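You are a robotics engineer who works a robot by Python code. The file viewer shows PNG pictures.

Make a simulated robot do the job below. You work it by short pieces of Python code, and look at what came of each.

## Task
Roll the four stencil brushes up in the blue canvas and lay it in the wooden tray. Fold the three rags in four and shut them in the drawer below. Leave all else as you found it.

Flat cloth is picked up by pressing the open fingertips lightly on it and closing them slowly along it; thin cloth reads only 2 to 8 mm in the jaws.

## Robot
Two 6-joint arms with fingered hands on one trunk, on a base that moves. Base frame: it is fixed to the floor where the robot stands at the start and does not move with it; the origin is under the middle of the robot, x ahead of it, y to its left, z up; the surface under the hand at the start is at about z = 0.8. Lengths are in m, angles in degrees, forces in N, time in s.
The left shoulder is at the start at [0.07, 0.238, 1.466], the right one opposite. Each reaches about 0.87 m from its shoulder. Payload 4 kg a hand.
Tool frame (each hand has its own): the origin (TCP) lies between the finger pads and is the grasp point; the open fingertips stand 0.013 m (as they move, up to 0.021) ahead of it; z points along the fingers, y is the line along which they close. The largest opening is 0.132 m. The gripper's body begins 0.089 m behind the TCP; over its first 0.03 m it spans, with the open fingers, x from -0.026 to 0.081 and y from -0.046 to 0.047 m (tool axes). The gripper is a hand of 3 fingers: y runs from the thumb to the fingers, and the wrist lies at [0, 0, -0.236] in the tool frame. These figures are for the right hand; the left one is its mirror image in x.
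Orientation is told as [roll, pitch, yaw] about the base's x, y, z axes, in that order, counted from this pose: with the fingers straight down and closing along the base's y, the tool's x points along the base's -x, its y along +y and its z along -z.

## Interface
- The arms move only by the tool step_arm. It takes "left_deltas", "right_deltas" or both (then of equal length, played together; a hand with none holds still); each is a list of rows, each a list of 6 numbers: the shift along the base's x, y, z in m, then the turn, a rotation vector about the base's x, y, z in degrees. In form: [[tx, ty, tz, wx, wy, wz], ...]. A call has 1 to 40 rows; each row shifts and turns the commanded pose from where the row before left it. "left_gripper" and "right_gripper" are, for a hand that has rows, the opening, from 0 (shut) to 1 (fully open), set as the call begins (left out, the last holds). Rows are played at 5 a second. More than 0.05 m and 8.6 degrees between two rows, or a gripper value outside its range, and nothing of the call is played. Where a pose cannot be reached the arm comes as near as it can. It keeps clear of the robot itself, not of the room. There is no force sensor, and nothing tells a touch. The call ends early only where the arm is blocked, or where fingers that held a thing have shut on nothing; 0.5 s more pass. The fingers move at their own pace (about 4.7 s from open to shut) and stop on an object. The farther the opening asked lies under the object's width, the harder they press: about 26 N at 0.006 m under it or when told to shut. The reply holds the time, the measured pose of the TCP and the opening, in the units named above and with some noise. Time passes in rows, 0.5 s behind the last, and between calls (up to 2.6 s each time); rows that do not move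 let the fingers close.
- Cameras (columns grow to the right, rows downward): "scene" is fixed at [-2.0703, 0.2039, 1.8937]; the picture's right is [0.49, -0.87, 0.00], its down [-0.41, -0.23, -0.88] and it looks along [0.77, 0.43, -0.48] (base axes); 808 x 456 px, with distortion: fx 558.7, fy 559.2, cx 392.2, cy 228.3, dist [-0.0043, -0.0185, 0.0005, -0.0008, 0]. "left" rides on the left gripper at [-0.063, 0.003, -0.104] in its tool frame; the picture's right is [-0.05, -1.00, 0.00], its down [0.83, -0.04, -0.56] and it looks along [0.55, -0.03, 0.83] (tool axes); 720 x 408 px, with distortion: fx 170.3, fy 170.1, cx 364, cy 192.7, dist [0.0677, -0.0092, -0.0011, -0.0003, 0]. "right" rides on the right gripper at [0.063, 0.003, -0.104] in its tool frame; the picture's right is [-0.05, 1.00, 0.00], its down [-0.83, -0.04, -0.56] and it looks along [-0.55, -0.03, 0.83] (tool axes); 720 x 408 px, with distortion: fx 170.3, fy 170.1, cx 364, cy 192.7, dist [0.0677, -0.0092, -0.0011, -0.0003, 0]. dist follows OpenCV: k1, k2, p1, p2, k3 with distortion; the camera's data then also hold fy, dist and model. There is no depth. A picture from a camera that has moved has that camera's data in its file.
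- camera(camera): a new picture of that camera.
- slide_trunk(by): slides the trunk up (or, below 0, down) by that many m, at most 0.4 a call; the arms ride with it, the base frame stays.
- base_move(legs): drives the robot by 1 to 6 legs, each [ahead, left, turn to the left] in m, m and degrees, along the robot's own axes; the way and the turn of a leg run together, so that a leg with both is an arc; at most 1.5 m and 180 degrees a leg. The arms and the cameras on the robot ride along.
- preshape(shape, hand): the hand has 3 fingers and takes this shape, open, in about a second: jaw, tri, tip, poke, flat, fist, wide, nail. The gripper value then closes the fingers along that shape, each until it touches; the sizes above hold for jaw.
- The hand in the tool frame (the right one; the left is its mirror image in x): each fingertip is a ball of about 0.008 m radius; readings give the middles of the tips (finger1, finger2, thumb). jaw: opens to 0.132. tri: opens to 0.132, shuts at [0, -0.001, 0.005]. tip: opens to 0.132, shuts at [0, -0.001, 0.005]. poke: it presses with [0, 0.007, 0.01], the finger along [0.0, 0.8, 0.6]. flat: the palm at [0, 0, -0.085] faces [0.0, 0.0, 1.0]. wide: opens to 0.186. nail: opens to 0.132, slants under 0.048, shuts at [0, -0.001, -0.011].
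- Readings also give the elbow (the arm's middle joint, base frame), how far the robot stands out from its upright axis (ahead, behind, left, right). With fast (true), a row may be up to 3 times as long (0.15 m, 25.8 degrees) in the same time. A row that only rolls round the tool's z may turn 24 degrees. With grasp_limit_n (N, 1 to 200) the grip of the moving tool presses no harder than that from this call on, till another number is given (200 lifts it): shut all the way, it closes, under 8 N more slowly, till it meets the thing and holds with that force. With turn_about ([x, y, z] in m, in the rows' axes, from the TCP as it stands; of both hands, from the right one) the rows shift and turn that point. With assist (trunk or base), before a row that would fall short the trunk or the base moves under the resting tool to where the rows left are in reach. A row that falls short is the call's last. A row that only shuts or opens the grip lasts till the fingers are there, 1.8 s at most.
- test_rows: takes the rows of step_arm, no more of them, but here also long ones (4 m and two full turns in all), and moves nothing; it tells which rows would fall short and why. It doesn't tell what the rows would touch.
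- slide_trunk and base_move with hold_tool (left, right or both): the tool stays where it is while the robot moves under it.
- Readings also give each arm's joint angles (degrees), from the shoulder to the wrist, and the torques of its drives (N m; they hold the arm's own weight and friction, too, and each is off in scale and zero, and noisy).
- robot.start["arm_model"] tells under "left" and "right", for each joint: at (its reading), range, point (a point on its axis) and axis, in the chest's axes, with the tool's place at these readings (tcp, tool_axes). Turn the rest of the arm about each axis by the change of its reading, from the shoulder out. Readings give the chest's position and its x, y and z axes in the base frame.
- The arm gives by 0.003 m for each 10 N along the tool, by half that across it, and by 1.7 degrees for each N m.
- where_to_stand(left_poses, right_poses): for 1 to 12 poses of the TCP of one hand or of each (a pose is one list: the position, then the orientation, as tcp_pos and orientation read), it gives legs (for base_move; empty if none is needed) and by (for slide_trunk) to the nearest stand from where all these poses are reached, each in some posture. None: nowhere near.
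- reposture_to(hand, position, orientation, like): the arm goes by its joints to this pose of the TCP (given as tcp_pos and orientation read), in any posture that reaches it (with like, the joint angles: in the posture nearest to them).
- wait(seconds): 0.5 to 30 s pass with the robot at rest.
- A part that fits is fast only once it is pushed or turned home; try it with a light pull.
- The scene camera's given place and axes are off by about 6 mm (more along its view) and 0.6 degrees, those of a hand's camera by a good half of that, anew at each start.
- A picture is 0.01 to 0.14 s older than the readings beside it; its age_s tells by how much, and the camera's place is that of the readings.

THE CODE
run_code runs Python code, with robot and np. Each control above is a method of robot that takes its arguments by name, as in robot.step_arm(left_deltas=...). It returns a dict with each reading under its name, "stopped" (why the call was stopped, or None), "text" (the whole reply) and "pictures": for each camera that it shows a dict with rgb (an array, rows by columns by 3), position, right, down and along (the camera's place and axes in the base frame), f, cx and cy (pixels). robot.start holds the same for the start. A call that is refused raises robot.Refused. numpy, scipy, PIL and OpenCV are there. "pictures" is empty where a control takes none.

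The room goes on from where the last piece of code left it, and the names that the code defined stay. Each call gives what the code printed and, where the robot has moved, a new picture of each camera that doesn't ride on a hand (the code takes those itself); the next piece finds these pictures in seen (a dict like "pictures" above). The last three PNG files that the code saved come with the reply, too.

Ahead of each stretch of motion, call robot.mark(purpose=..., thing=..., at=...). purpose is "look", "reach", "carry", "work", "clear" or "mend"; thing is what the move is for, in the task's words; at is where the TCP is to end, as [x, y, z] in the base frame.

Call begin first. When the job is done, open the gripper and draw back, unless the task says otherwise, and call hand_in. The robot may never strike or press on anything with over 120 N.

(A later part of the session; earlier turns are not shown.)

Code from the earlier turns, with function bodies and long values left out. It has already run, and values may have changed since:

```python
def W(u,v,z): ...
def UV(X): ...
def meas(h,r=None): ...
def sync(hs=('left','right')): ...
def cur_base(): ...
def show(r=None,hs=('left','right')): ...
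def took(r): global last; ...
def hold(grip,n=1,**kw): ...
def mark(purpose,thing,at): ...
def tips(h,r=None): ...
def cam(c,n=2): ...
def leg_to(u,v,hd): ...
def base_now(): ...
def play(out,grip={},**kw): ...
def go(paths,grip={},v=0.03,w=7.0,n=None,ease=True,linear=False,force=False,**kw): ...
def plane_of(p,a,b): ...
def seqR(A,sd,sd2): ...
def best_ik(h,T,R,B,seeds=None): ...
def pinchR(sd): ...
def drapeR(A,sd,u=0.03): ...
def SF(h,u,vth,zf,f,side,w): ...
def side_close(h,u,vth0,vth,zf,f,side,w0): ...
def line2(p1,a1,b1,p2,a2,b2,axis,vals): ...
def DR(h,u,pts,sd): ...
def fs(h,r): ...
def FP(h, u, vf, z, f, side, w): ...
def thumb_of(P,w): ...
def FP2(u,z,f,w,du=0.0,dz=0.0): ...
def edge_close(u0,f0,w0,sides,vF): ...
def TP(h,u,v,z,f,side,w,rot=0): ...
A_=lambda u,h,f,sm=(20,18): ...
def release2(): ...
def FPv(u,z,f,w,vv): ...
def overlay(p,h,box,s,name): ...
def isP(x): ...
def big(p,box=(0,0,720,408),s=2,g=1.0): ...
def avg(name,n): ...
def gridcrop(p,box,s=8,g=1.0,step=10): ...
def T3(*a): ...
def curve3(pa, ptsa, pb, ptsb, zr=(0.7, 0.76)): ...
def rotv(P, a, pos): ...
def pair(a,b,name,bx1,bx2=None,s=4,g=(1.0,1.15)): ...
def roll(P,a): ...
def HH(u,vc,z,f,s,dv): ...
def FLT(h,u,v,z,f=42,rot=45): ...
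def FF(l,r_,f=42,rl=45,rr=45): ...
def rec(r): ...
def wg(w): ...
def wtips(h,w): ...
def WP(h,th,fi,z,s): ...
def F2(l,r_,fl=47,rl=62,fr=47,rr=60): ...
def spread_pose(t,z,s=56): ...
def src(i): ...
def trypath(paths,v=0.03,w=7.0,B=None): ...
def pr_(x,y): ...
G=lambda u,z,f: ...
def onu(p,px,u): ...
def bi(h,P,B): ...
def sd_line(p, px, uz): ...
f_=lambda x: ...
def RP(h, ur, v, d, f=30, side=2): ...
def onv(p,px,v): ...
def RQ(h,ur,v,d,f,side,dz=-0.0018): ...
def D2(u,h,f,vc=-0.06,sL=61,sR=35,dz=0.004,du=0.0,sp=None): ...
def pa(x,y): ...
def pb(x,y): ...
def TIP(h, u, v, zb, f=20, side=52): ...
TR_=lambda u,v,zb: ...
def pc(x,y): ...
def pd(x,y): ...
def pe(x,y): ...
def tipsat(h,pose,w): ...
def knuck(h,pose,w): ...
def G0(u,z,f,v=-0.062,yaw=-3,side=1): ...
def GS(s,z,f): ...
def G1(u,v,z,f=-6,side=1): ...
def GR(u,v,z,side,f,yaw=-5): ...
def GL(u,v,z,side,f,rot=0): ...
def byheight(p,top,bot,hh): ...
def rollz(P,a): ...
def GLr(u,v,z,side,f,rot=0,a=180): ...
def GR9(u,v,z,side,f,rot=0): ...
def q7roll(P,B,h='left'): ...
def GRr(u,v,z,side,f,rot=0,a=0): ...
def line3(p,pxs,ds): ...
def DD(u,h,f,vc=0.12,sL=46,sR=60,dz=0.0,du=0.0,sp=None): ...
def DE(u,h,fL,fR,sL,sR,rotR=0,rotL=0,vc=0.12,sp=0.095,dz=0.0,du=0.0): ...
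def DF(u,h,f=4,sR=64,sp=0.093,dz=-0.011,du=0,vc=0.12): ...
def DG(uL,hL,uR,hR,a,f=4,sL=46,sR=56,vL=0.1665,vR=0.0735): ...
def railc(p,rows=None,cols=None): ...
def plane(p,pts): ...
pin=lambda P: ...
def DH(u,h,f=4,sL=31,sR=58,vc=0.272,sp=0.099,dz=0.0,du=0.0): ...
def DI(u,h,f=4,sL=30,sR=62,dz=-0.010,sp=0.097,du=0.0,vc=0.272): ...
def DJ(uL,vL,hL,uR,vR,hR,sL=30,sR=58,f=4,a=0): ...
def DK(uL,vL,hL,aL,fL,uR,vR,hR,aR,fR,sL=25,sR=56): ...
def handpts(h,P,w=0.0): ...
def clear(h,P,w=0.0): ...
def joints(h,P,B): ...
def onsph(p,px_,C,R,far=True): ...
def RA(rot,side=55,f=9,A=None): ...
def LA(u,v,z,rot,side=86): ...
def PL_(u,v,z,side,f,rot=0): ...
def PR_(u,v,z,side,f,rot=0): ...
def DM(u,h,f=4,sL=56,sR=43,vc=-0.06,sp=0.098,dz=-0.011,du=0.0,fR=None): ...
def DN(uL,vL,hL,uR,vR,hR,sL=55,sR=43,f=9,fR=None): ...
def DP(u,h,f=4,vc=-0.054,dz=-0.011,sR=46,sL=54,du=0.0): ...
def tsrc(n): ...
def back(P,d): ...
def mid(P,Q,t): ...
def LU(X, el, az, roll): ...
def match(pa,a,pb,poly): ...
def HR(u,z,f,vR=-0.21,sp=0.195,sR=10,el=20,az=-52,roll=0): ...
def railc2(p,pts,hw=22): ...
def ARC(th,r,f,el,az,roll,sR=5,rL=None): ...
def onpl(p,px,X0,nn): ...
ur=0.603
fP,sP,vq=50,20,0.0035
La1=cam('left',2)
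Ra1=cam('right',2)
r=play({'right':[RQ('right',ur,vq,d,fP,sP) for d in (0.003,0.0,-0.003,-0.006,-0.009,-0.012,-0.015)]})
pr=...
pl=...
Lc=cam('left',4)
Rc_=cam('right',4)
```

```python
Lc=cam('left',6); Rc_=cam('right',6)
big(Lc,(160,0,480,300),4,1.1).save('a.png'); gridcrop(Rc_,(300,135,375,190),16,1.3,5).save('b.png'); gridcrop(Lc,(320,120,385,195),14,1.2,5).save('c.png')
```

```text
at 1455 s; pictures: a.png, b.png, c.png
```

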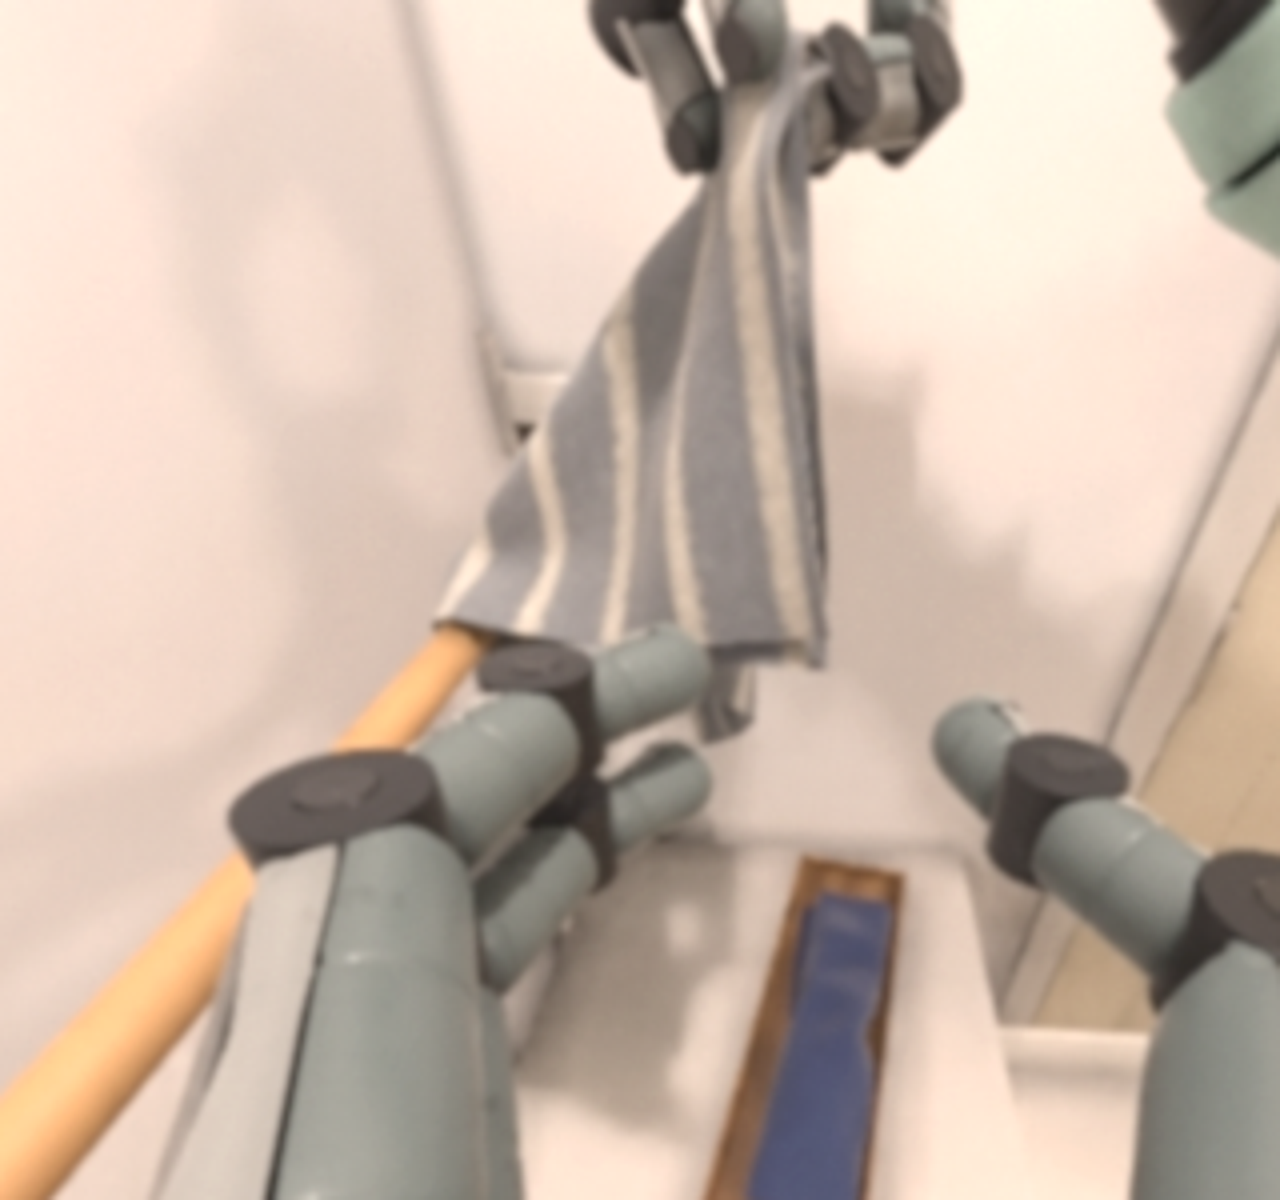

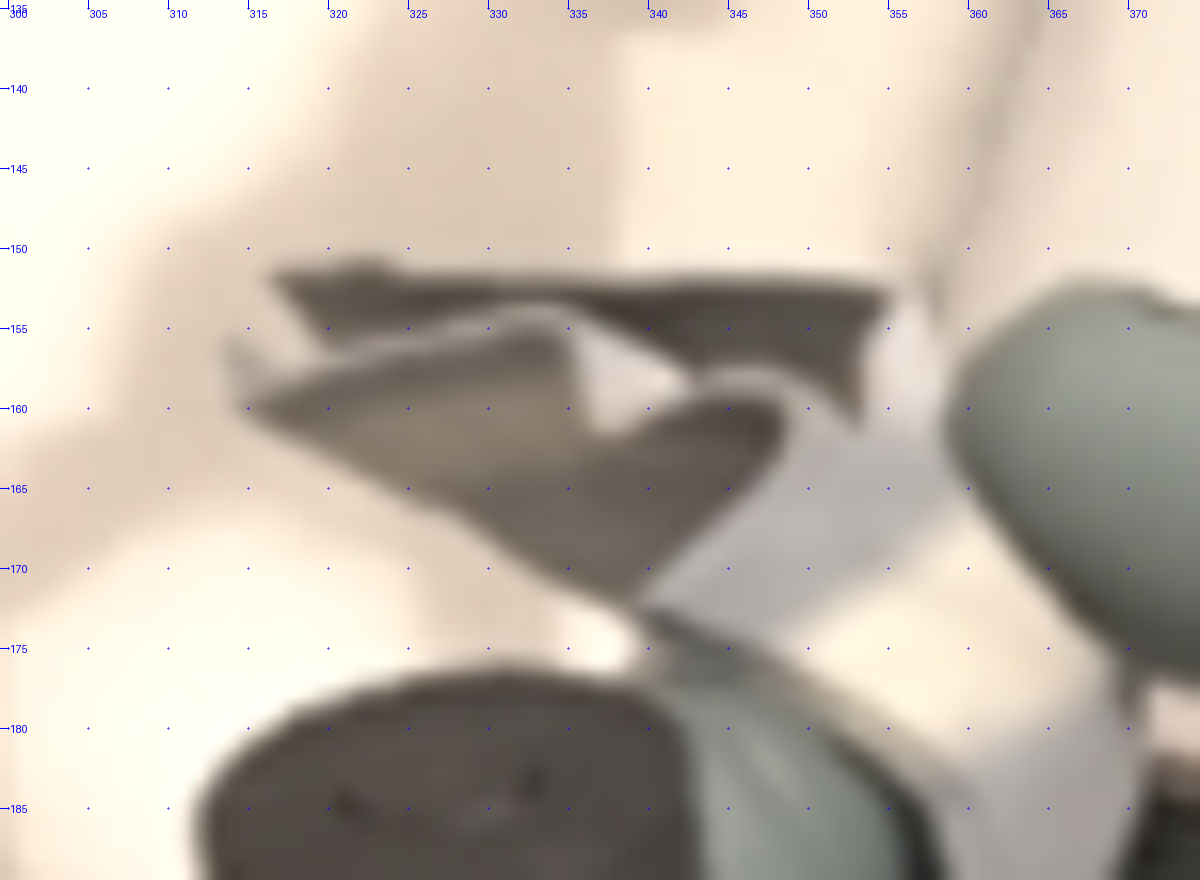

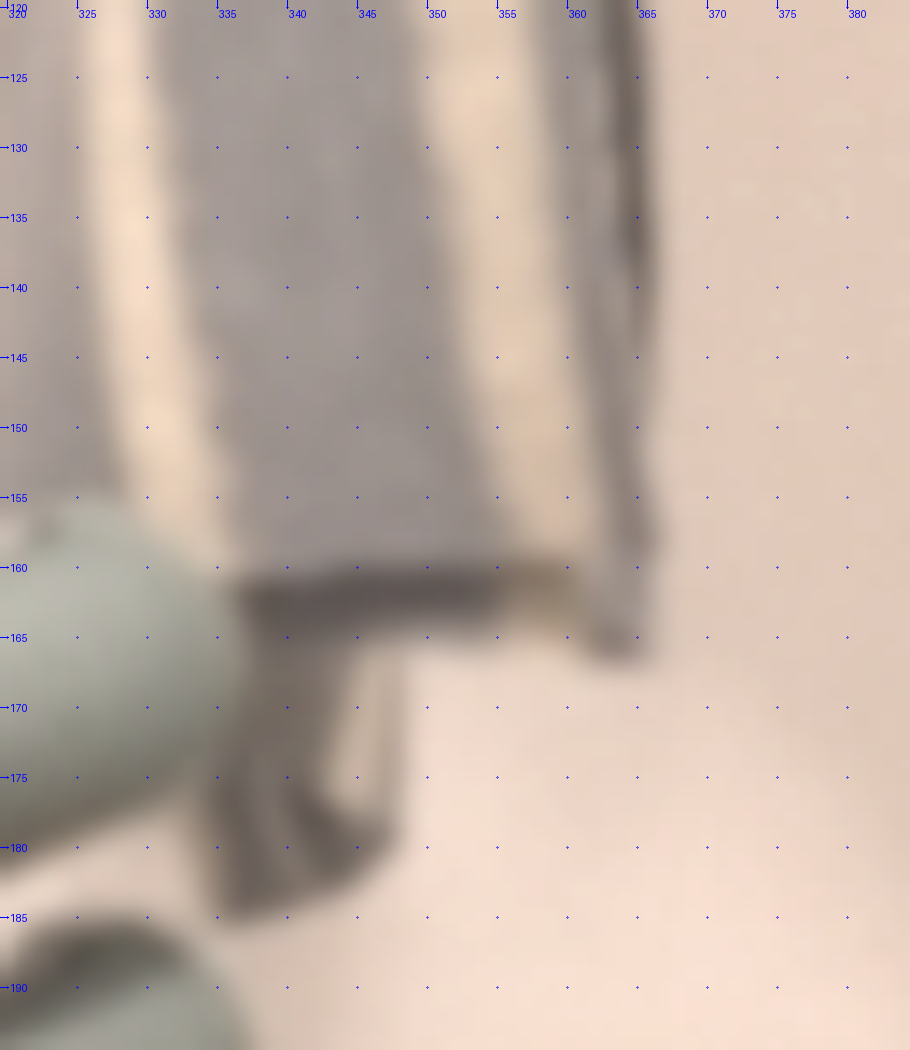

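```python
print('BL',T3((Lc,(365.5,159)),(Rc_,(316.5,152))),'FL',T3((Lc,(365,166)),(Rc_,(313.7,156))))
mark('carry','grey rag',W(0.407,-0.054,1.35))
r=took(robot.base_move(legs=[leg_to(-0.255,0.092,0)])); took(robot.wait(seconds=2.0)); sync(); show(); print(base_now())
Lc=cam('left',4); Rc_=cam('right',4)
gridcrop(Lc,(260,0,440,220),5,1.1).save('a.png'); gridcrop(Rc_,(240,100,440,340),4.5,1.2).save('b.png')
```

```text
BL (array([ 0.4879, -0.0016,  1.2483]), [[1.3, 0.2], [1.1, 0.6]]) FL (array([ 0.4878, -0.0038,  1.2385]), [[1.4, 0.2], [1.1, 0.6]])
t 1459.2 stopped None base [-0.2429, 0.1155, -4.6] chest z 1.4592
left uvz [0.3877 0.0609 1.2623] err mm [0. 0. 0.] rot err [0. 0. 0.] w 0.0386 q [45.4, -3.5, 0.0, 56.0, 81.2, -89.1, 11.7] tq [17.76, -0.95, 0.34, 5.3, 0.92, 0.12, 0.04]
right uvz [ 0.4084 -0.0583  1.3498] err mm [0. 0. 0.] rot err [0. 0. 0.] w 0.0034 q [60.1, 11.3, 0.0, 67.8, 62.6, -109.5, -9.3] tq [19.51, 1.84, -0.21, 5.39, 0.57, 0.45, 0.0]
[-0.2509  0.097  -0.3   ]
at 1460 s; pictures: scene, a.png, b.png
```

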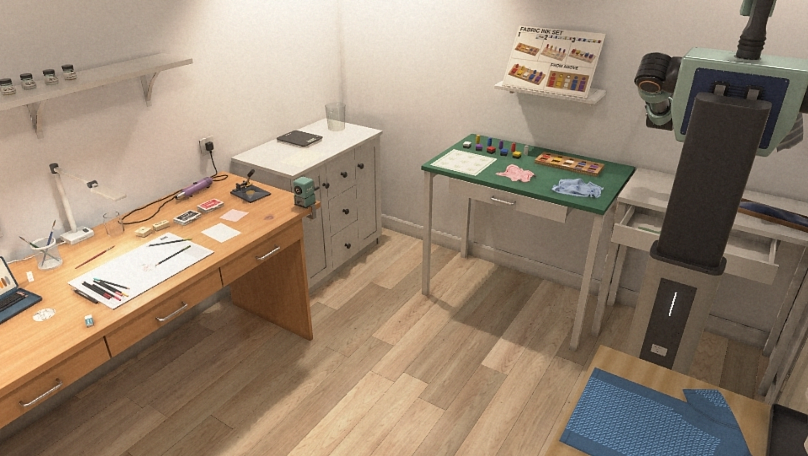

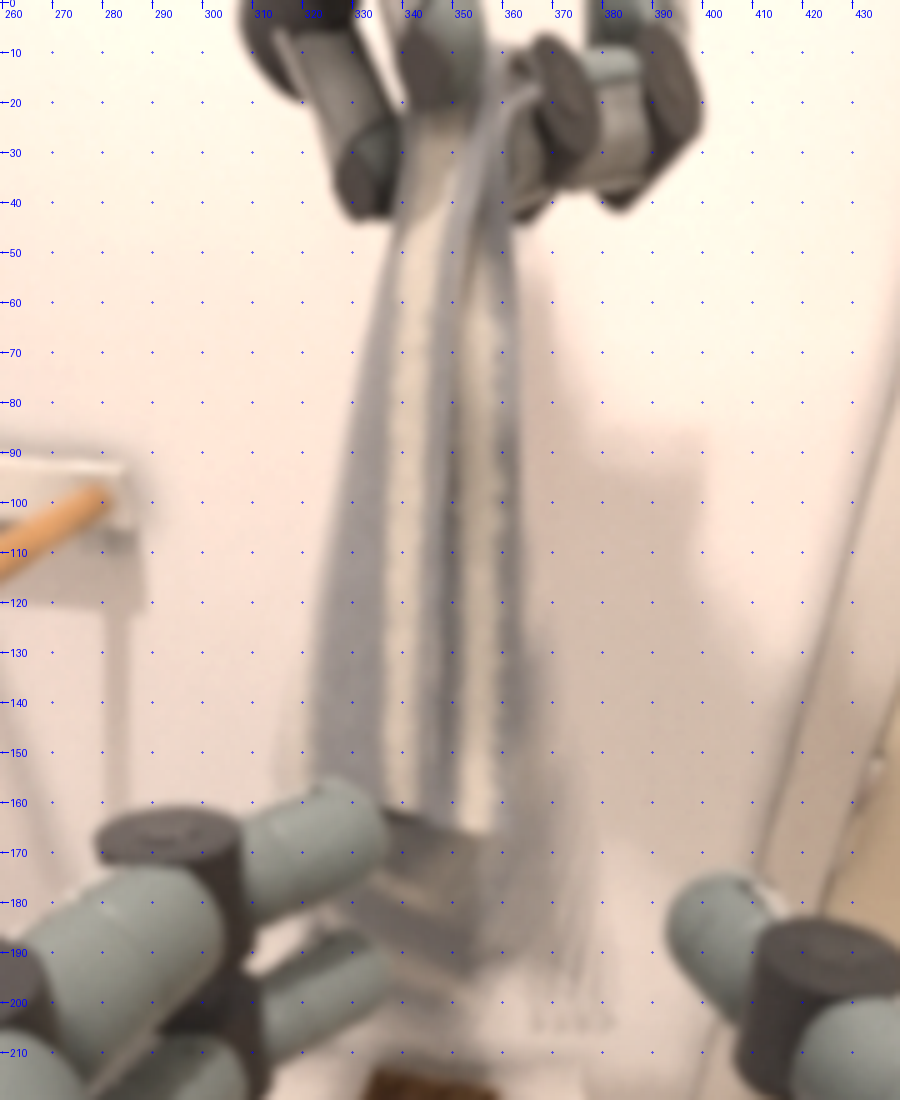

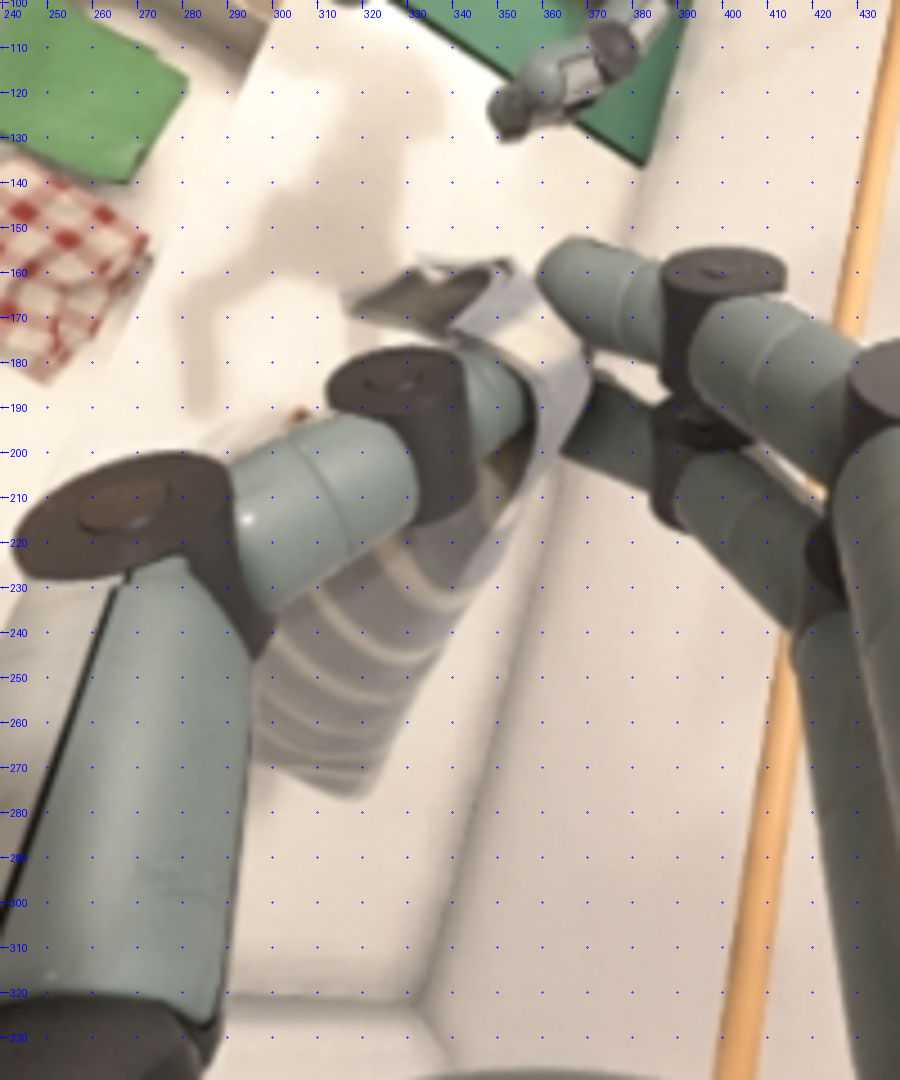

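```python
took(robot.wait(seconds=2.0))
Lc=cam('left',2); Rc_=cam('right',2)
gridcrop(Lc,(290,60,410,220),7,1.1).save('a.png'); gridcrop(Rc_,(295,135,375,195),15,1.25,5).save('b.png')
```

```text
at 1465 s; pictures: scene, a.png, b.png
```

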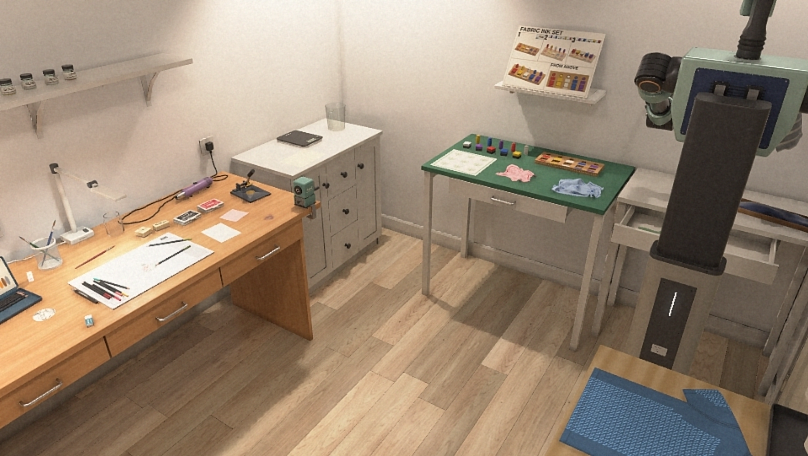

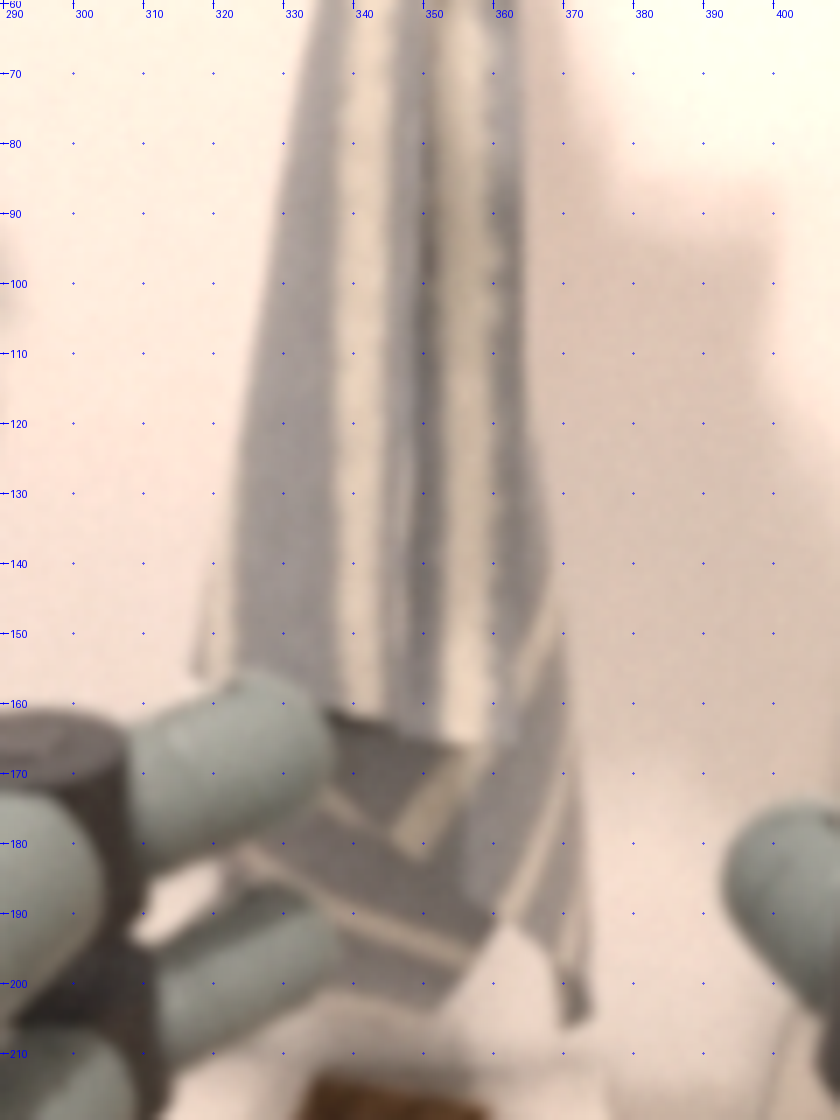

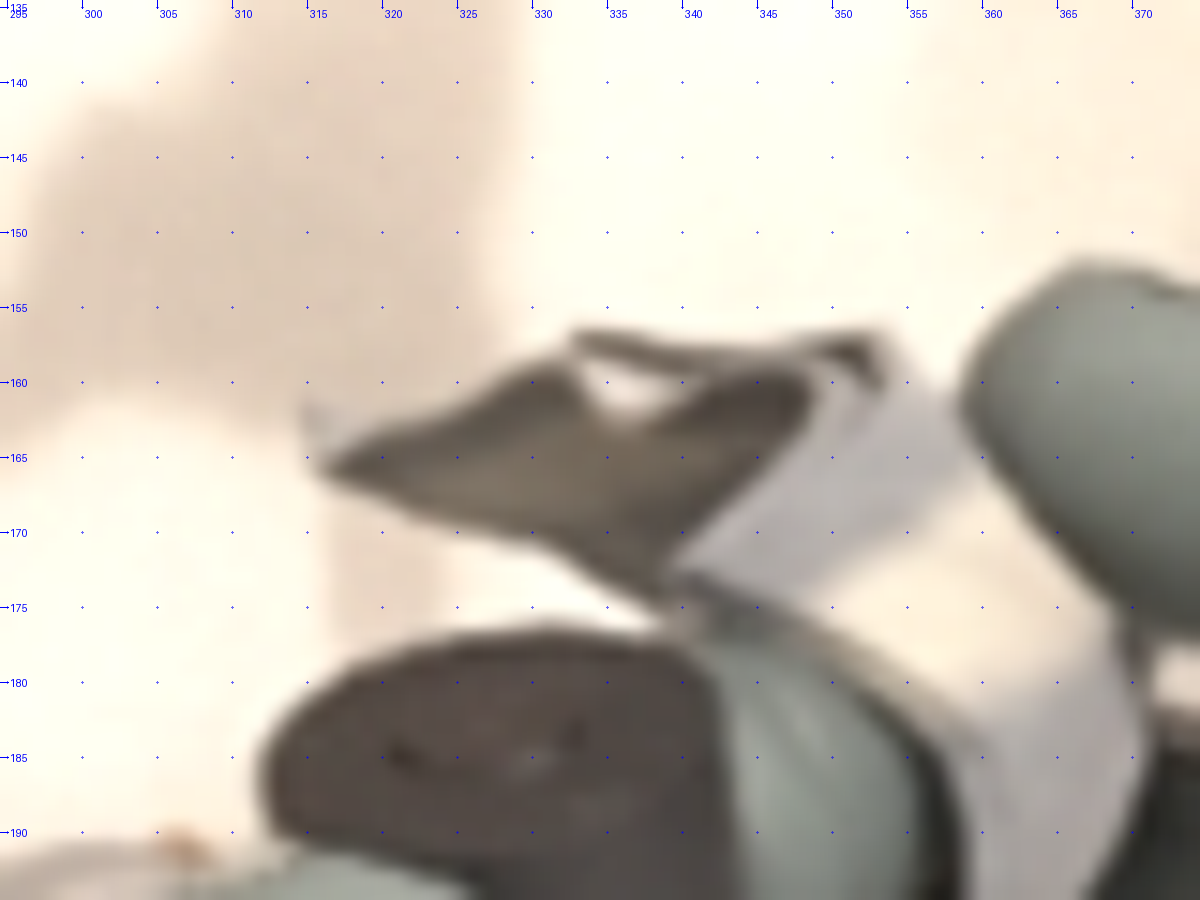

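```python
BLc,e1=T3((Lc,(348,162.5)),(Rc_,(332.5,157))); FLc,e2=T3((Lc,(363.5,166)),(Rc_,(314.5,161.5)))
print('BL',BLc,e1,'FL',FLc,e2); Cp=UV(pin(meas('right'))); print('pinch',Cp.round(4),np.linalg.norm(BLc-Cp).round(4),np.linalg.norm(FLc-Cp).round(4))
big(Lc,(200,0,520,300),3.5,1.1).save('a.png'); big(Rc_,(200,100,480,380),4,1.15).save('b.png')
sc=cam('scene',4); gridcrop(sc,(738,80,808,170),10,1.3).save('c.png')
```

```text
BL [ 0.4043 -0.0008  1.246 ] [[0.3, 0.1], [0.2, 0.1]] FL [ 0.3872 -0.0132  1.2354] [[0.6, 0.1], [0.5, 0.3]]
pinch [ 0.4092 -0.0545  1.3467] 0.1142 0.1207
at 1465 s; pictures: a.png, b.png, c.png
```

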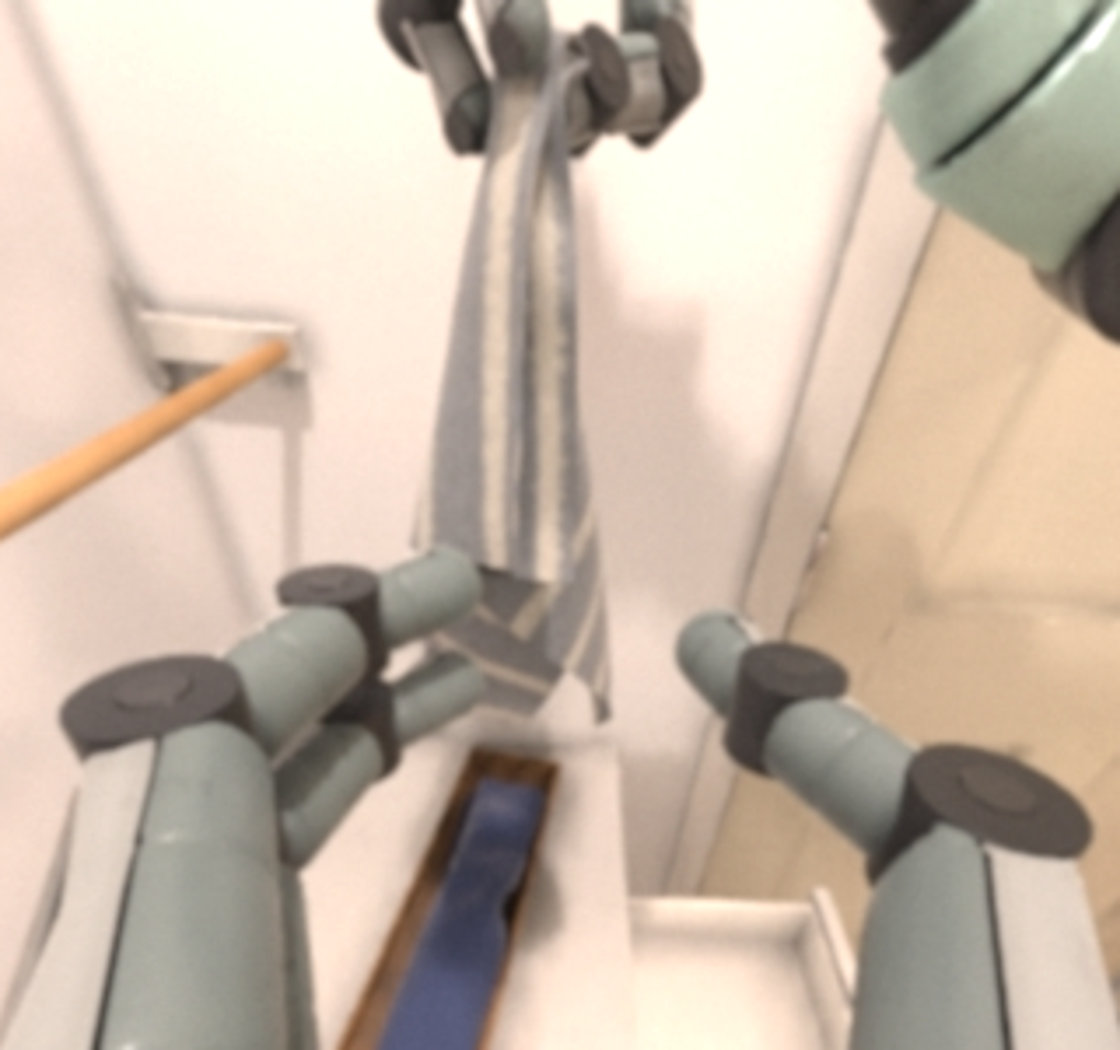

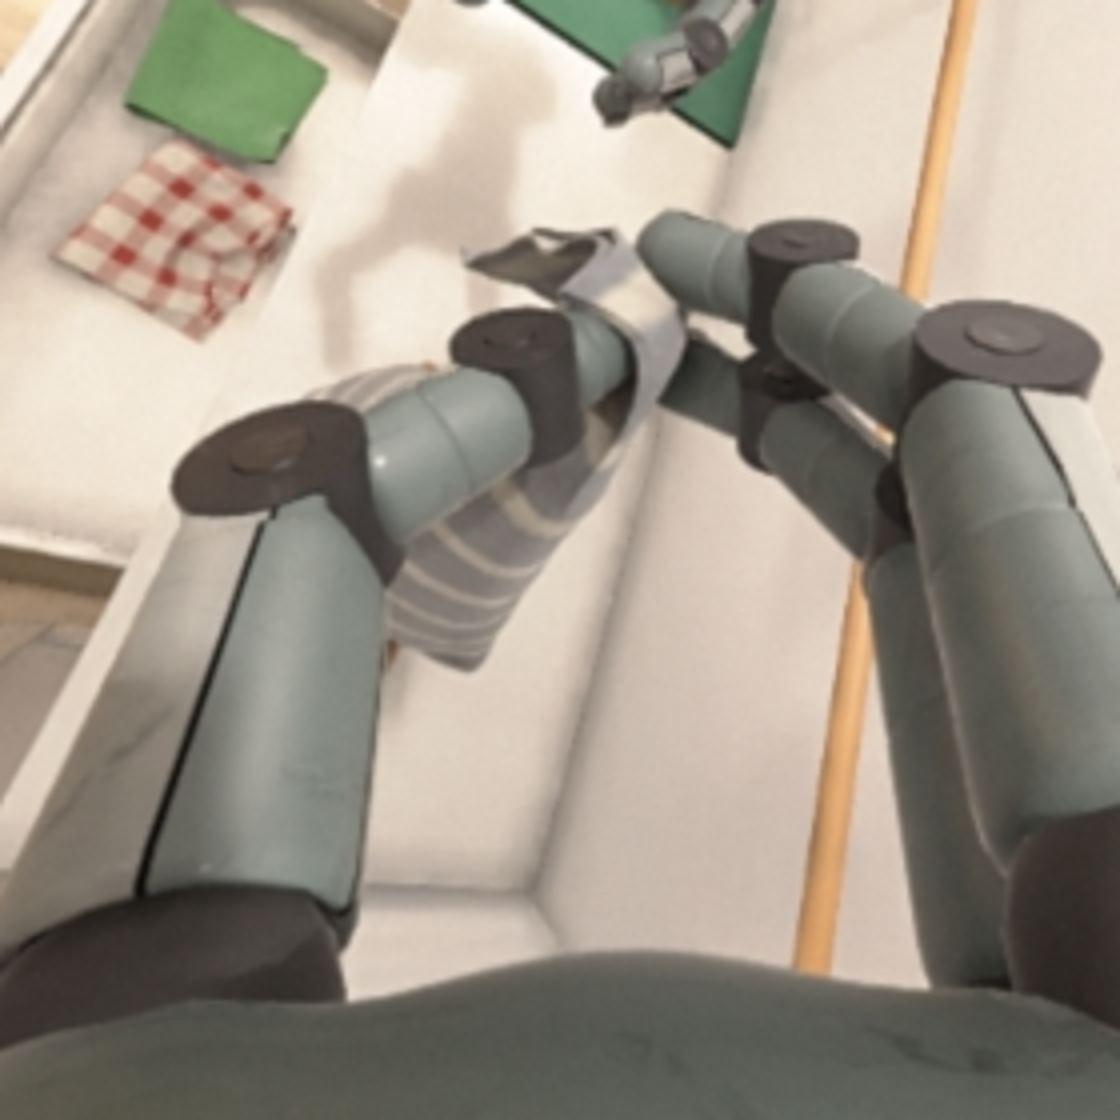

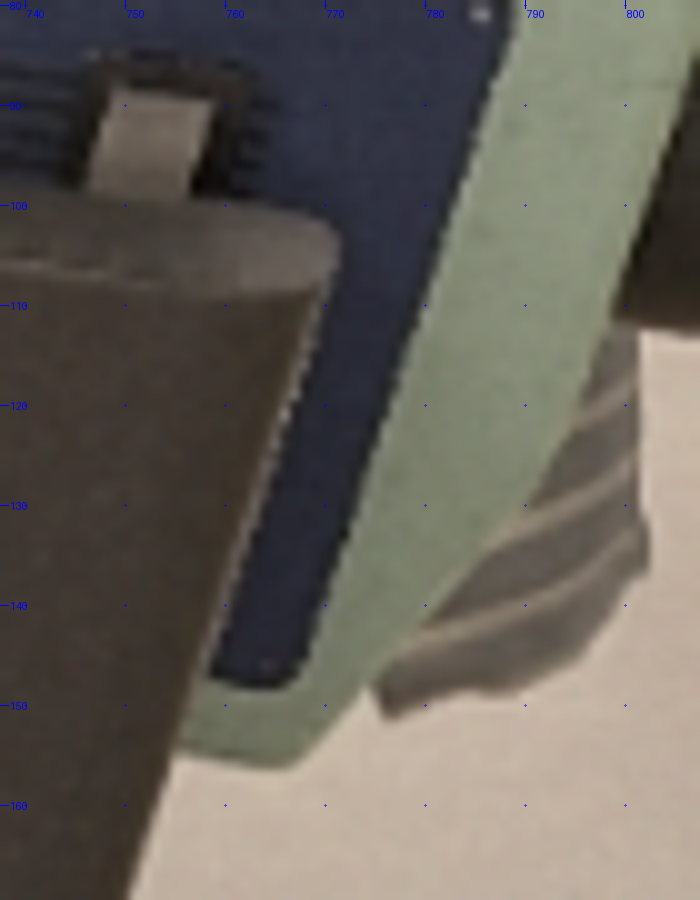

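```python
B=cur_base()
PRn=PR_(0.409,-0.05,1.3467,42,32,2); PLn=PL_(0.395,0.04,1.262,84,0,20)
print(joints('right',PRn,B),joints('left',PLn,B),joints('left',PL_(0.418,-0.022,1.258,84,0,20),B))
mark('reach','grey rag, its two left corners',W(0.418,-0.022,1.258))
go({'right':[PRn],'left':[PLn]},v=0.012,w=3.5)
took(robot.wait(seconds=2.0))
Lc=cam('left',2); Rc_=cam('right',2)
gridcrop(Lc,(310,70,430,230),7,1.1).save('a.png'); gridcrop(Rc_,(295,125,375,195),14,1.25,5).save('b.png')
```

```text
(np.float64(12.1), [51, 11, 0, 86, 55, -103, 9], np.float64(-0.215), np.float64(-0.072)) (np.float64(3.8), [30, -9, 0, 80, 67, -72, 24], np.float64(0.214), np.float64(0.334)) (np.float64(-1.3), [36, -16, 0, 69, 63, -67, 19], np.float64(0.152), np.float64(0.334))
check right rows 8 min margin 6.1 at 0 worst err 0.0001 q end [  51.   11.    0.   86.   55. -103.    9.]
check left rows 8 min margin 3.8 at 7 worst err 0.0001 q end [ 30.  -9.   0.  80.  67. -72.  24.]
t 1467.4 stopped None base [-0.2429, 0.1155, -4.6] chest z 1.4592
right uvz [ 0.4065 -0.0538  1.3494] err mm [-0.7 -0.4 -0.5] rot err [-0.3  0.1  0. ] w 0.0034 q [51.4, 10.5, 0.0, 86.7, 54.8, -103.5, 9.2] tq [18.15, 2.21, -0.14, 4.96, 0.45, 0.62, -0.01]
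left uvz [0.3929 0.0446 1.2623] err mm [-0.4 -0.1 -0.2] rot err [-0.   0.1 -0.1] w 0.0386 q [30.1, -9.0, 0.0, 81.4, 67.5, -72.3, 24.8] tq [15.08, -2.29, 0.38, 5.47, 0.84, 0.31, 0.07]
at 1470 s; pictures: scene, a.png, b.png
```

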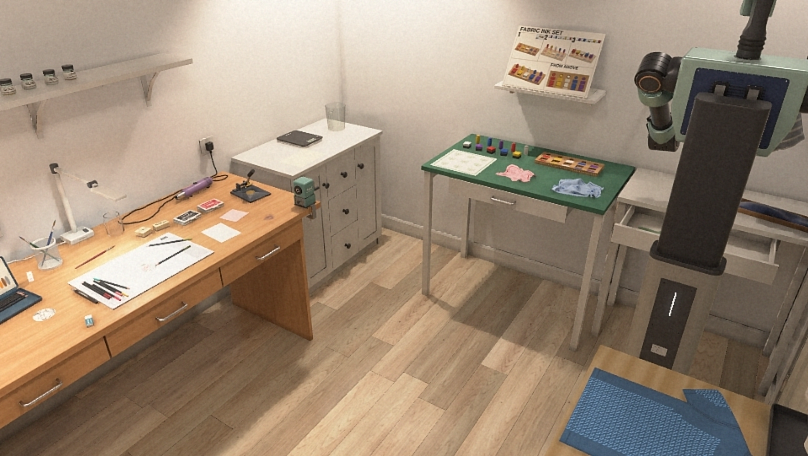

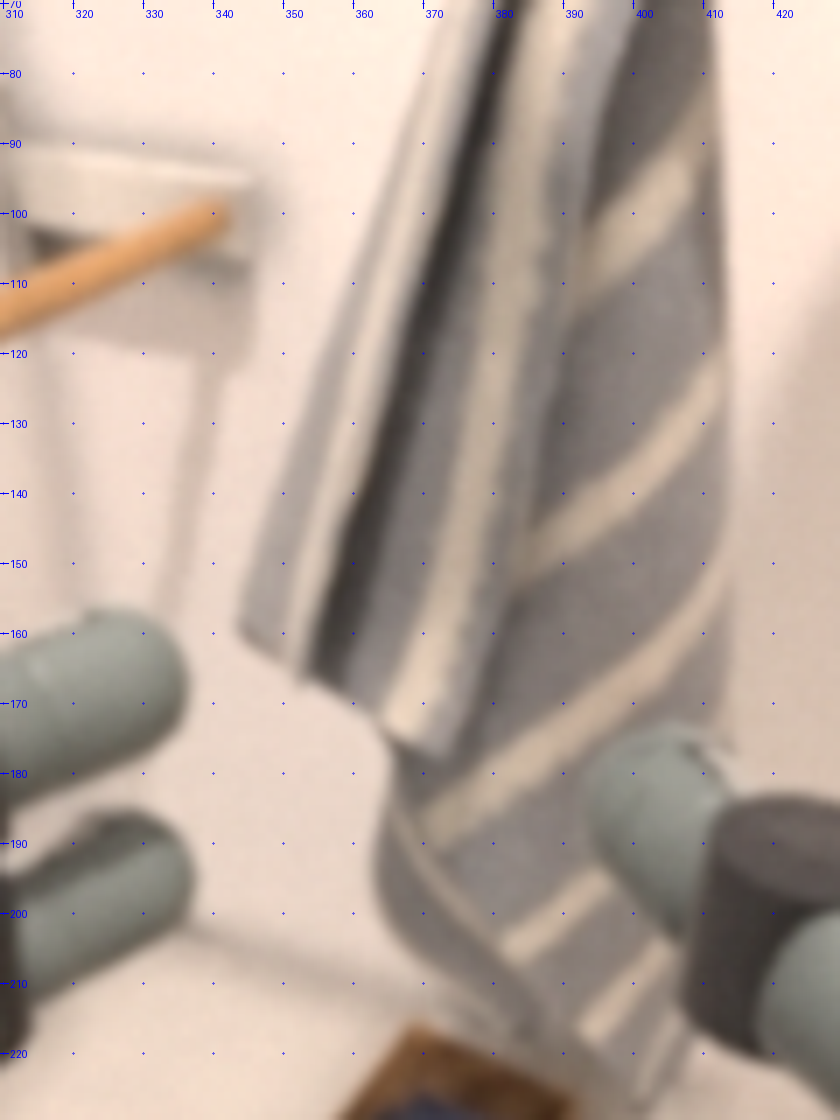

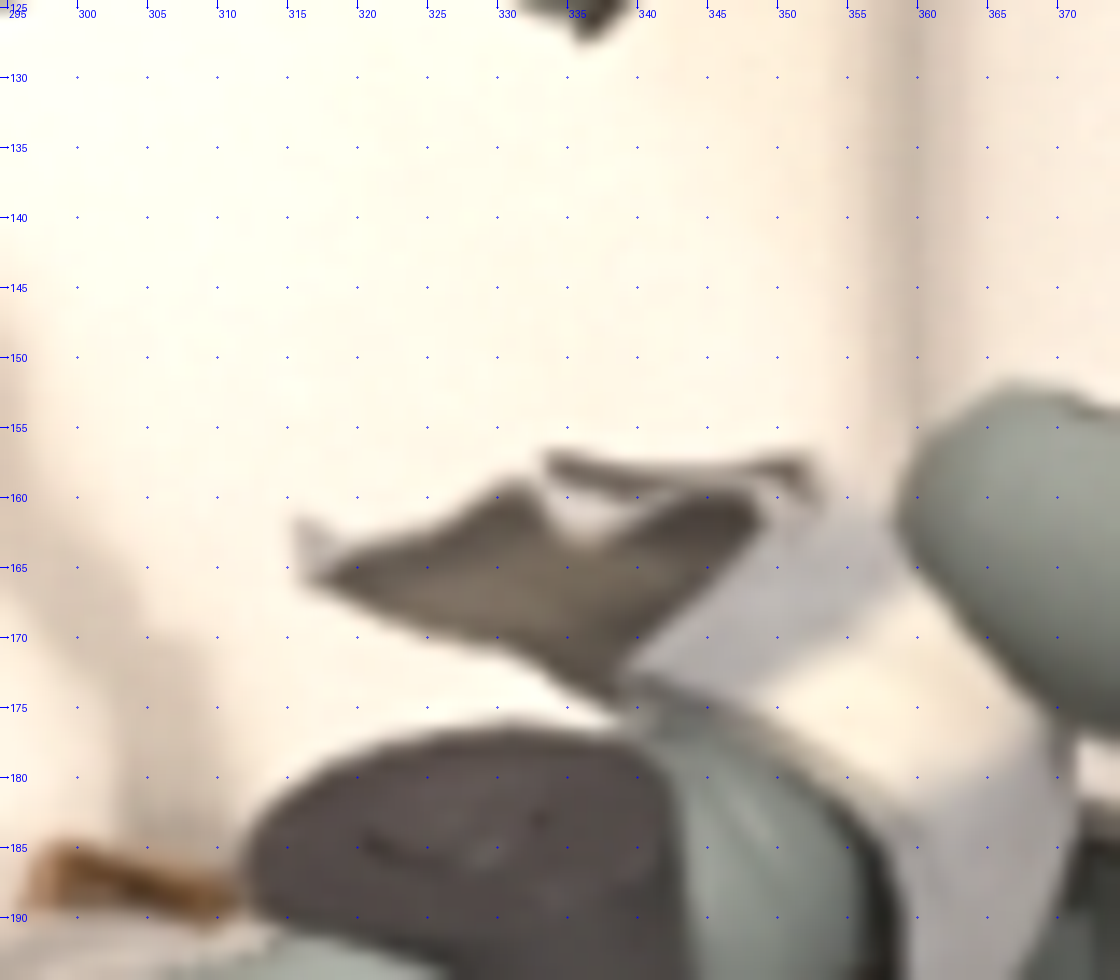

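```python
BLc,e1=T3((Lc,(352.5,167.5)),(Rc_,(333.5,157))); FLc,e2=T3((Lc,(373,178)),(Rc_,(315.5,161.5)))
print('BL',BLc,e1,'FL',FLc,e2); Cp=UV(pin(meas('right'))); print('pinch',Cp.round(4),np.linalg.norm(BLc-Cp).round(4),np.linalg.norm(FLc-Cp).round(4))
Pm=meas('left')
for nm,X in (('BL',BLc),('FL',FLc)): print(nm,(Pm[1].T@(W(*X)-pin(Pm))).round(4))
M=(BLc+FLc)/2; up=(Cp-M)/np.linalg.norm(Cp-M); print('mid',M,'up',up.round(3))
```

```text
BL [0.4209 0.0006 1.2466] [[0.5, 0.2], [0.4, -0.0]] FL [ 0.4006 -0.0059  1.2358] [[0.4, 0.2], [0.4, 0.0]]
pinch [ 0.4079 -0.0512  1.3469] 0.1137 0.1202
BL [0.0102 0.0112 0.0473]
FL [ 0.021  -0.0101  0.0476]
mid [ 0.4108 -0.0027  1.2412] up [-0.025 -0.417  0.908]
at 1470 s; pictures: none, as the robot has not moved
```

```python
dv=0.042
PRn=PR_(0.409,-0.05+dv,1.3467,42,32,2); PLn=PL_(0.4176+0.001,-0.0298+dv+0.001,1.2535,98,0,17)
print(joints('right',PRn,B),joints('left',PLn,B))
PL1=PL_(0.402,0.036,1.255,95,0,18); PR1=PR_(0.409,-0.05+dv*0.45,1.3467,42,32,2)
mark('reach','grey rag, its two left corners',PLn[0])
go({'right':[PR1,PRn],'left':[PL1,PLn]},v=0.006,w=3)
took(robot.wait(seconds=1.0))
Lc=cam('left',2); Rc_=cam('right',2)
gridcrop(Lc,(300,110,440,260),7,1.1).save('a.png'); gridcrop(Rc_,(280,120,380,200),11,1.25,5).save('b.png')
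```

```text
(np.float64(11.8), [51, 4, 0, 87, 49, -103, 10], np.float64(-0.173), np.float64(-0.072)) (np.float64(4.9), [37, -10, 0, 57, 89, -67, 1], np.float64(0.19), np.float64(0.334))
check right rows 11 min margin 11.8 at 10 worst err 0.0001 q end [  51.    4.    0.   87.   49. -103.   10.]
check left rows 11 min margin 3.9 at 0 worst err 0.0000 q end [ 37. -10.   0.  57.  89. -67.   2.]
t 1472.0 stopped None base [-0.2429, 0.1155, -4.6] chest z 1.4592
right uvz [ 0.4065 -0.0126  1.3494] err mm [-0.7 -1.1 -0.5] rot err [-0.3  0.2 -0. ] w 0.0034 q [51.2, 4.1, 0.0, 88.0, 48.6, -104.0, 10.3] tq [18.59, 0.31, -0.26, 5.04, 0.46, 0.7, 0.01]
left uvz [0.4173 0.0181 1.2525] err mm [ 0.2  0.2 -0.3] rot err [0.1 0.  0.1] w 0.0386 q [35.8, -9.8, 0.0, 59.4, 88.4, -67.1, 2.5] tq [16.22, -3.41, 0.36, 5.82, 0.77, 0.06, 0.12]
at 1473 s; pictures: scene, a.png, b.png
```

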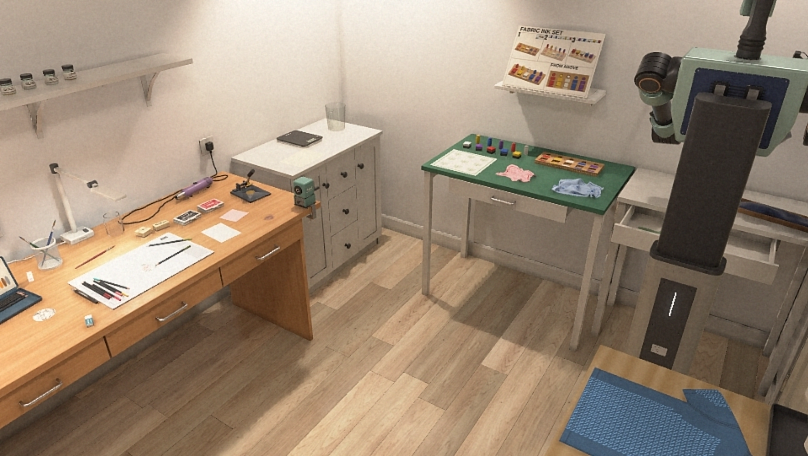

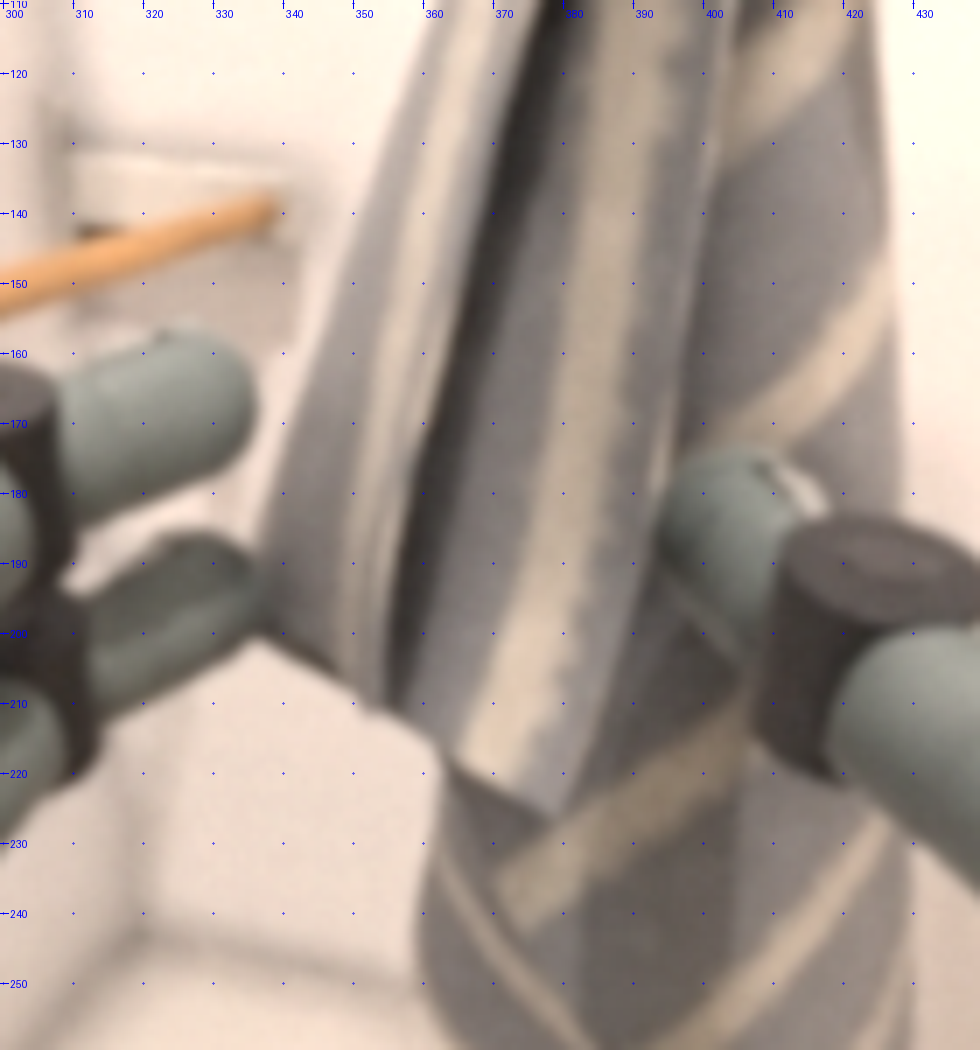

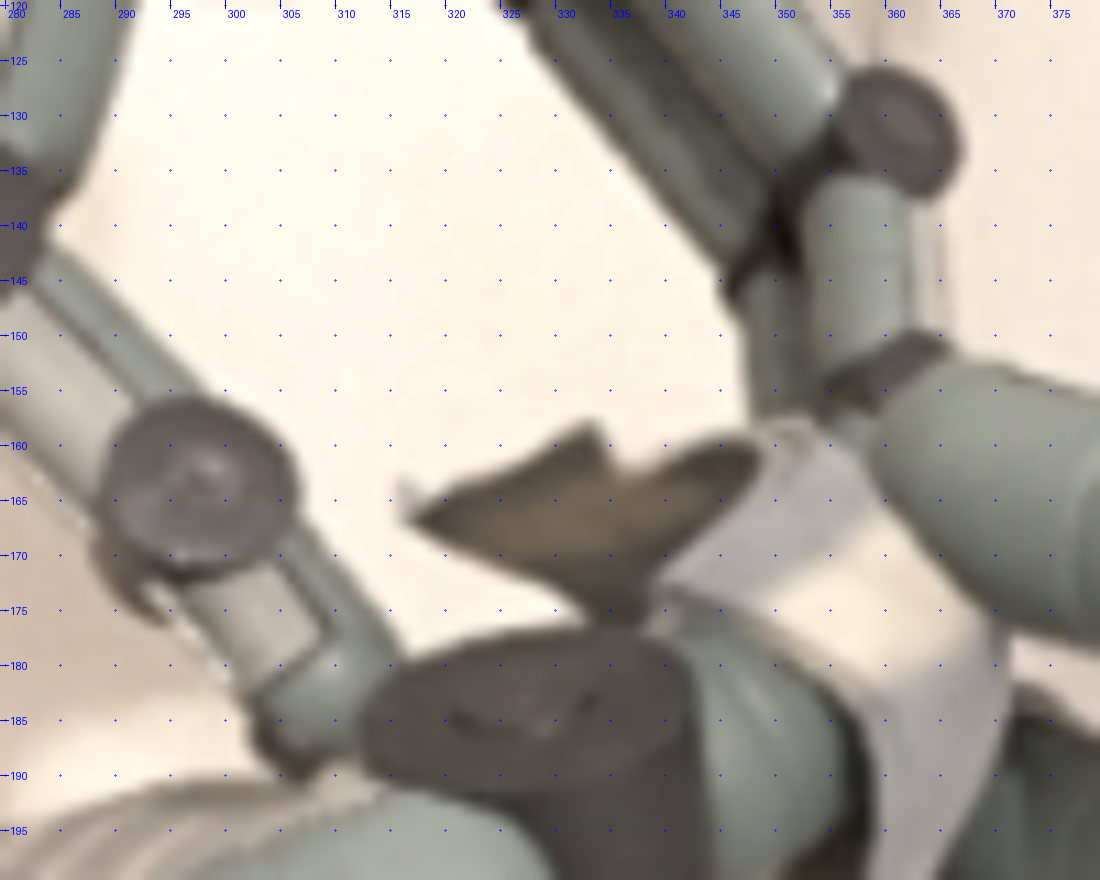

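```python
BLc,e1=T3((Lc,(353,211)),(Rc_,(333,158))); FLc,e2=T3((Lc,(378.5,226)),(Rc_,(315.5,163)))
Pm=meas('left')
for nm,X,e in (('BL',BLc,e1),('FL',FLc,e2)): print(nm,X,e,(Pm[1].T@(W(*X)-pin(Pm))).round(4))
r=hold({'left':0.0},n=5,grasp_limit_n=16)
Lc=cam('left',2); Rc_=cam('right',2)
gridcrop(Lc,(300,110,440,260),7,1.1).save('a.png'); gridcrop(Rc_,(280,120,380,200),11,1.25,5).save('b.png')
print(np.linalg.norm(pin(meas('left'))-pin(meas('right'))))
```

```text
BL [0.4188 0.0408 1.2463] [[-1.7, -0.8], [-0.9, 0.0]] [ 0.003   0.0082 -0.0268]
FL [0.4015 0.0345 1.2344] [[1.0, 0.5], [0.6, 0.1]] [ 0.0149 -0.0102 -0.0275]
t 1476.0 stopped None base [-0.2429, 0.1155, -4.6] chest z 1.4592
left uvz [0.4172 0.0181 1.2524] err mm [ 0.1  0.2 -0.4] rot err [0.1 0.  0.1] w 0.0 q [35.8, -9.8, 0.0, 59.5, 88.3, -67.1, 2.6] tq [15.8, -2.9, 0.33, 5.77, 0.83, -0.04, 0.09]
0.09659799390068431
at 1476 s; pictures: scene, a.png, b.png
```

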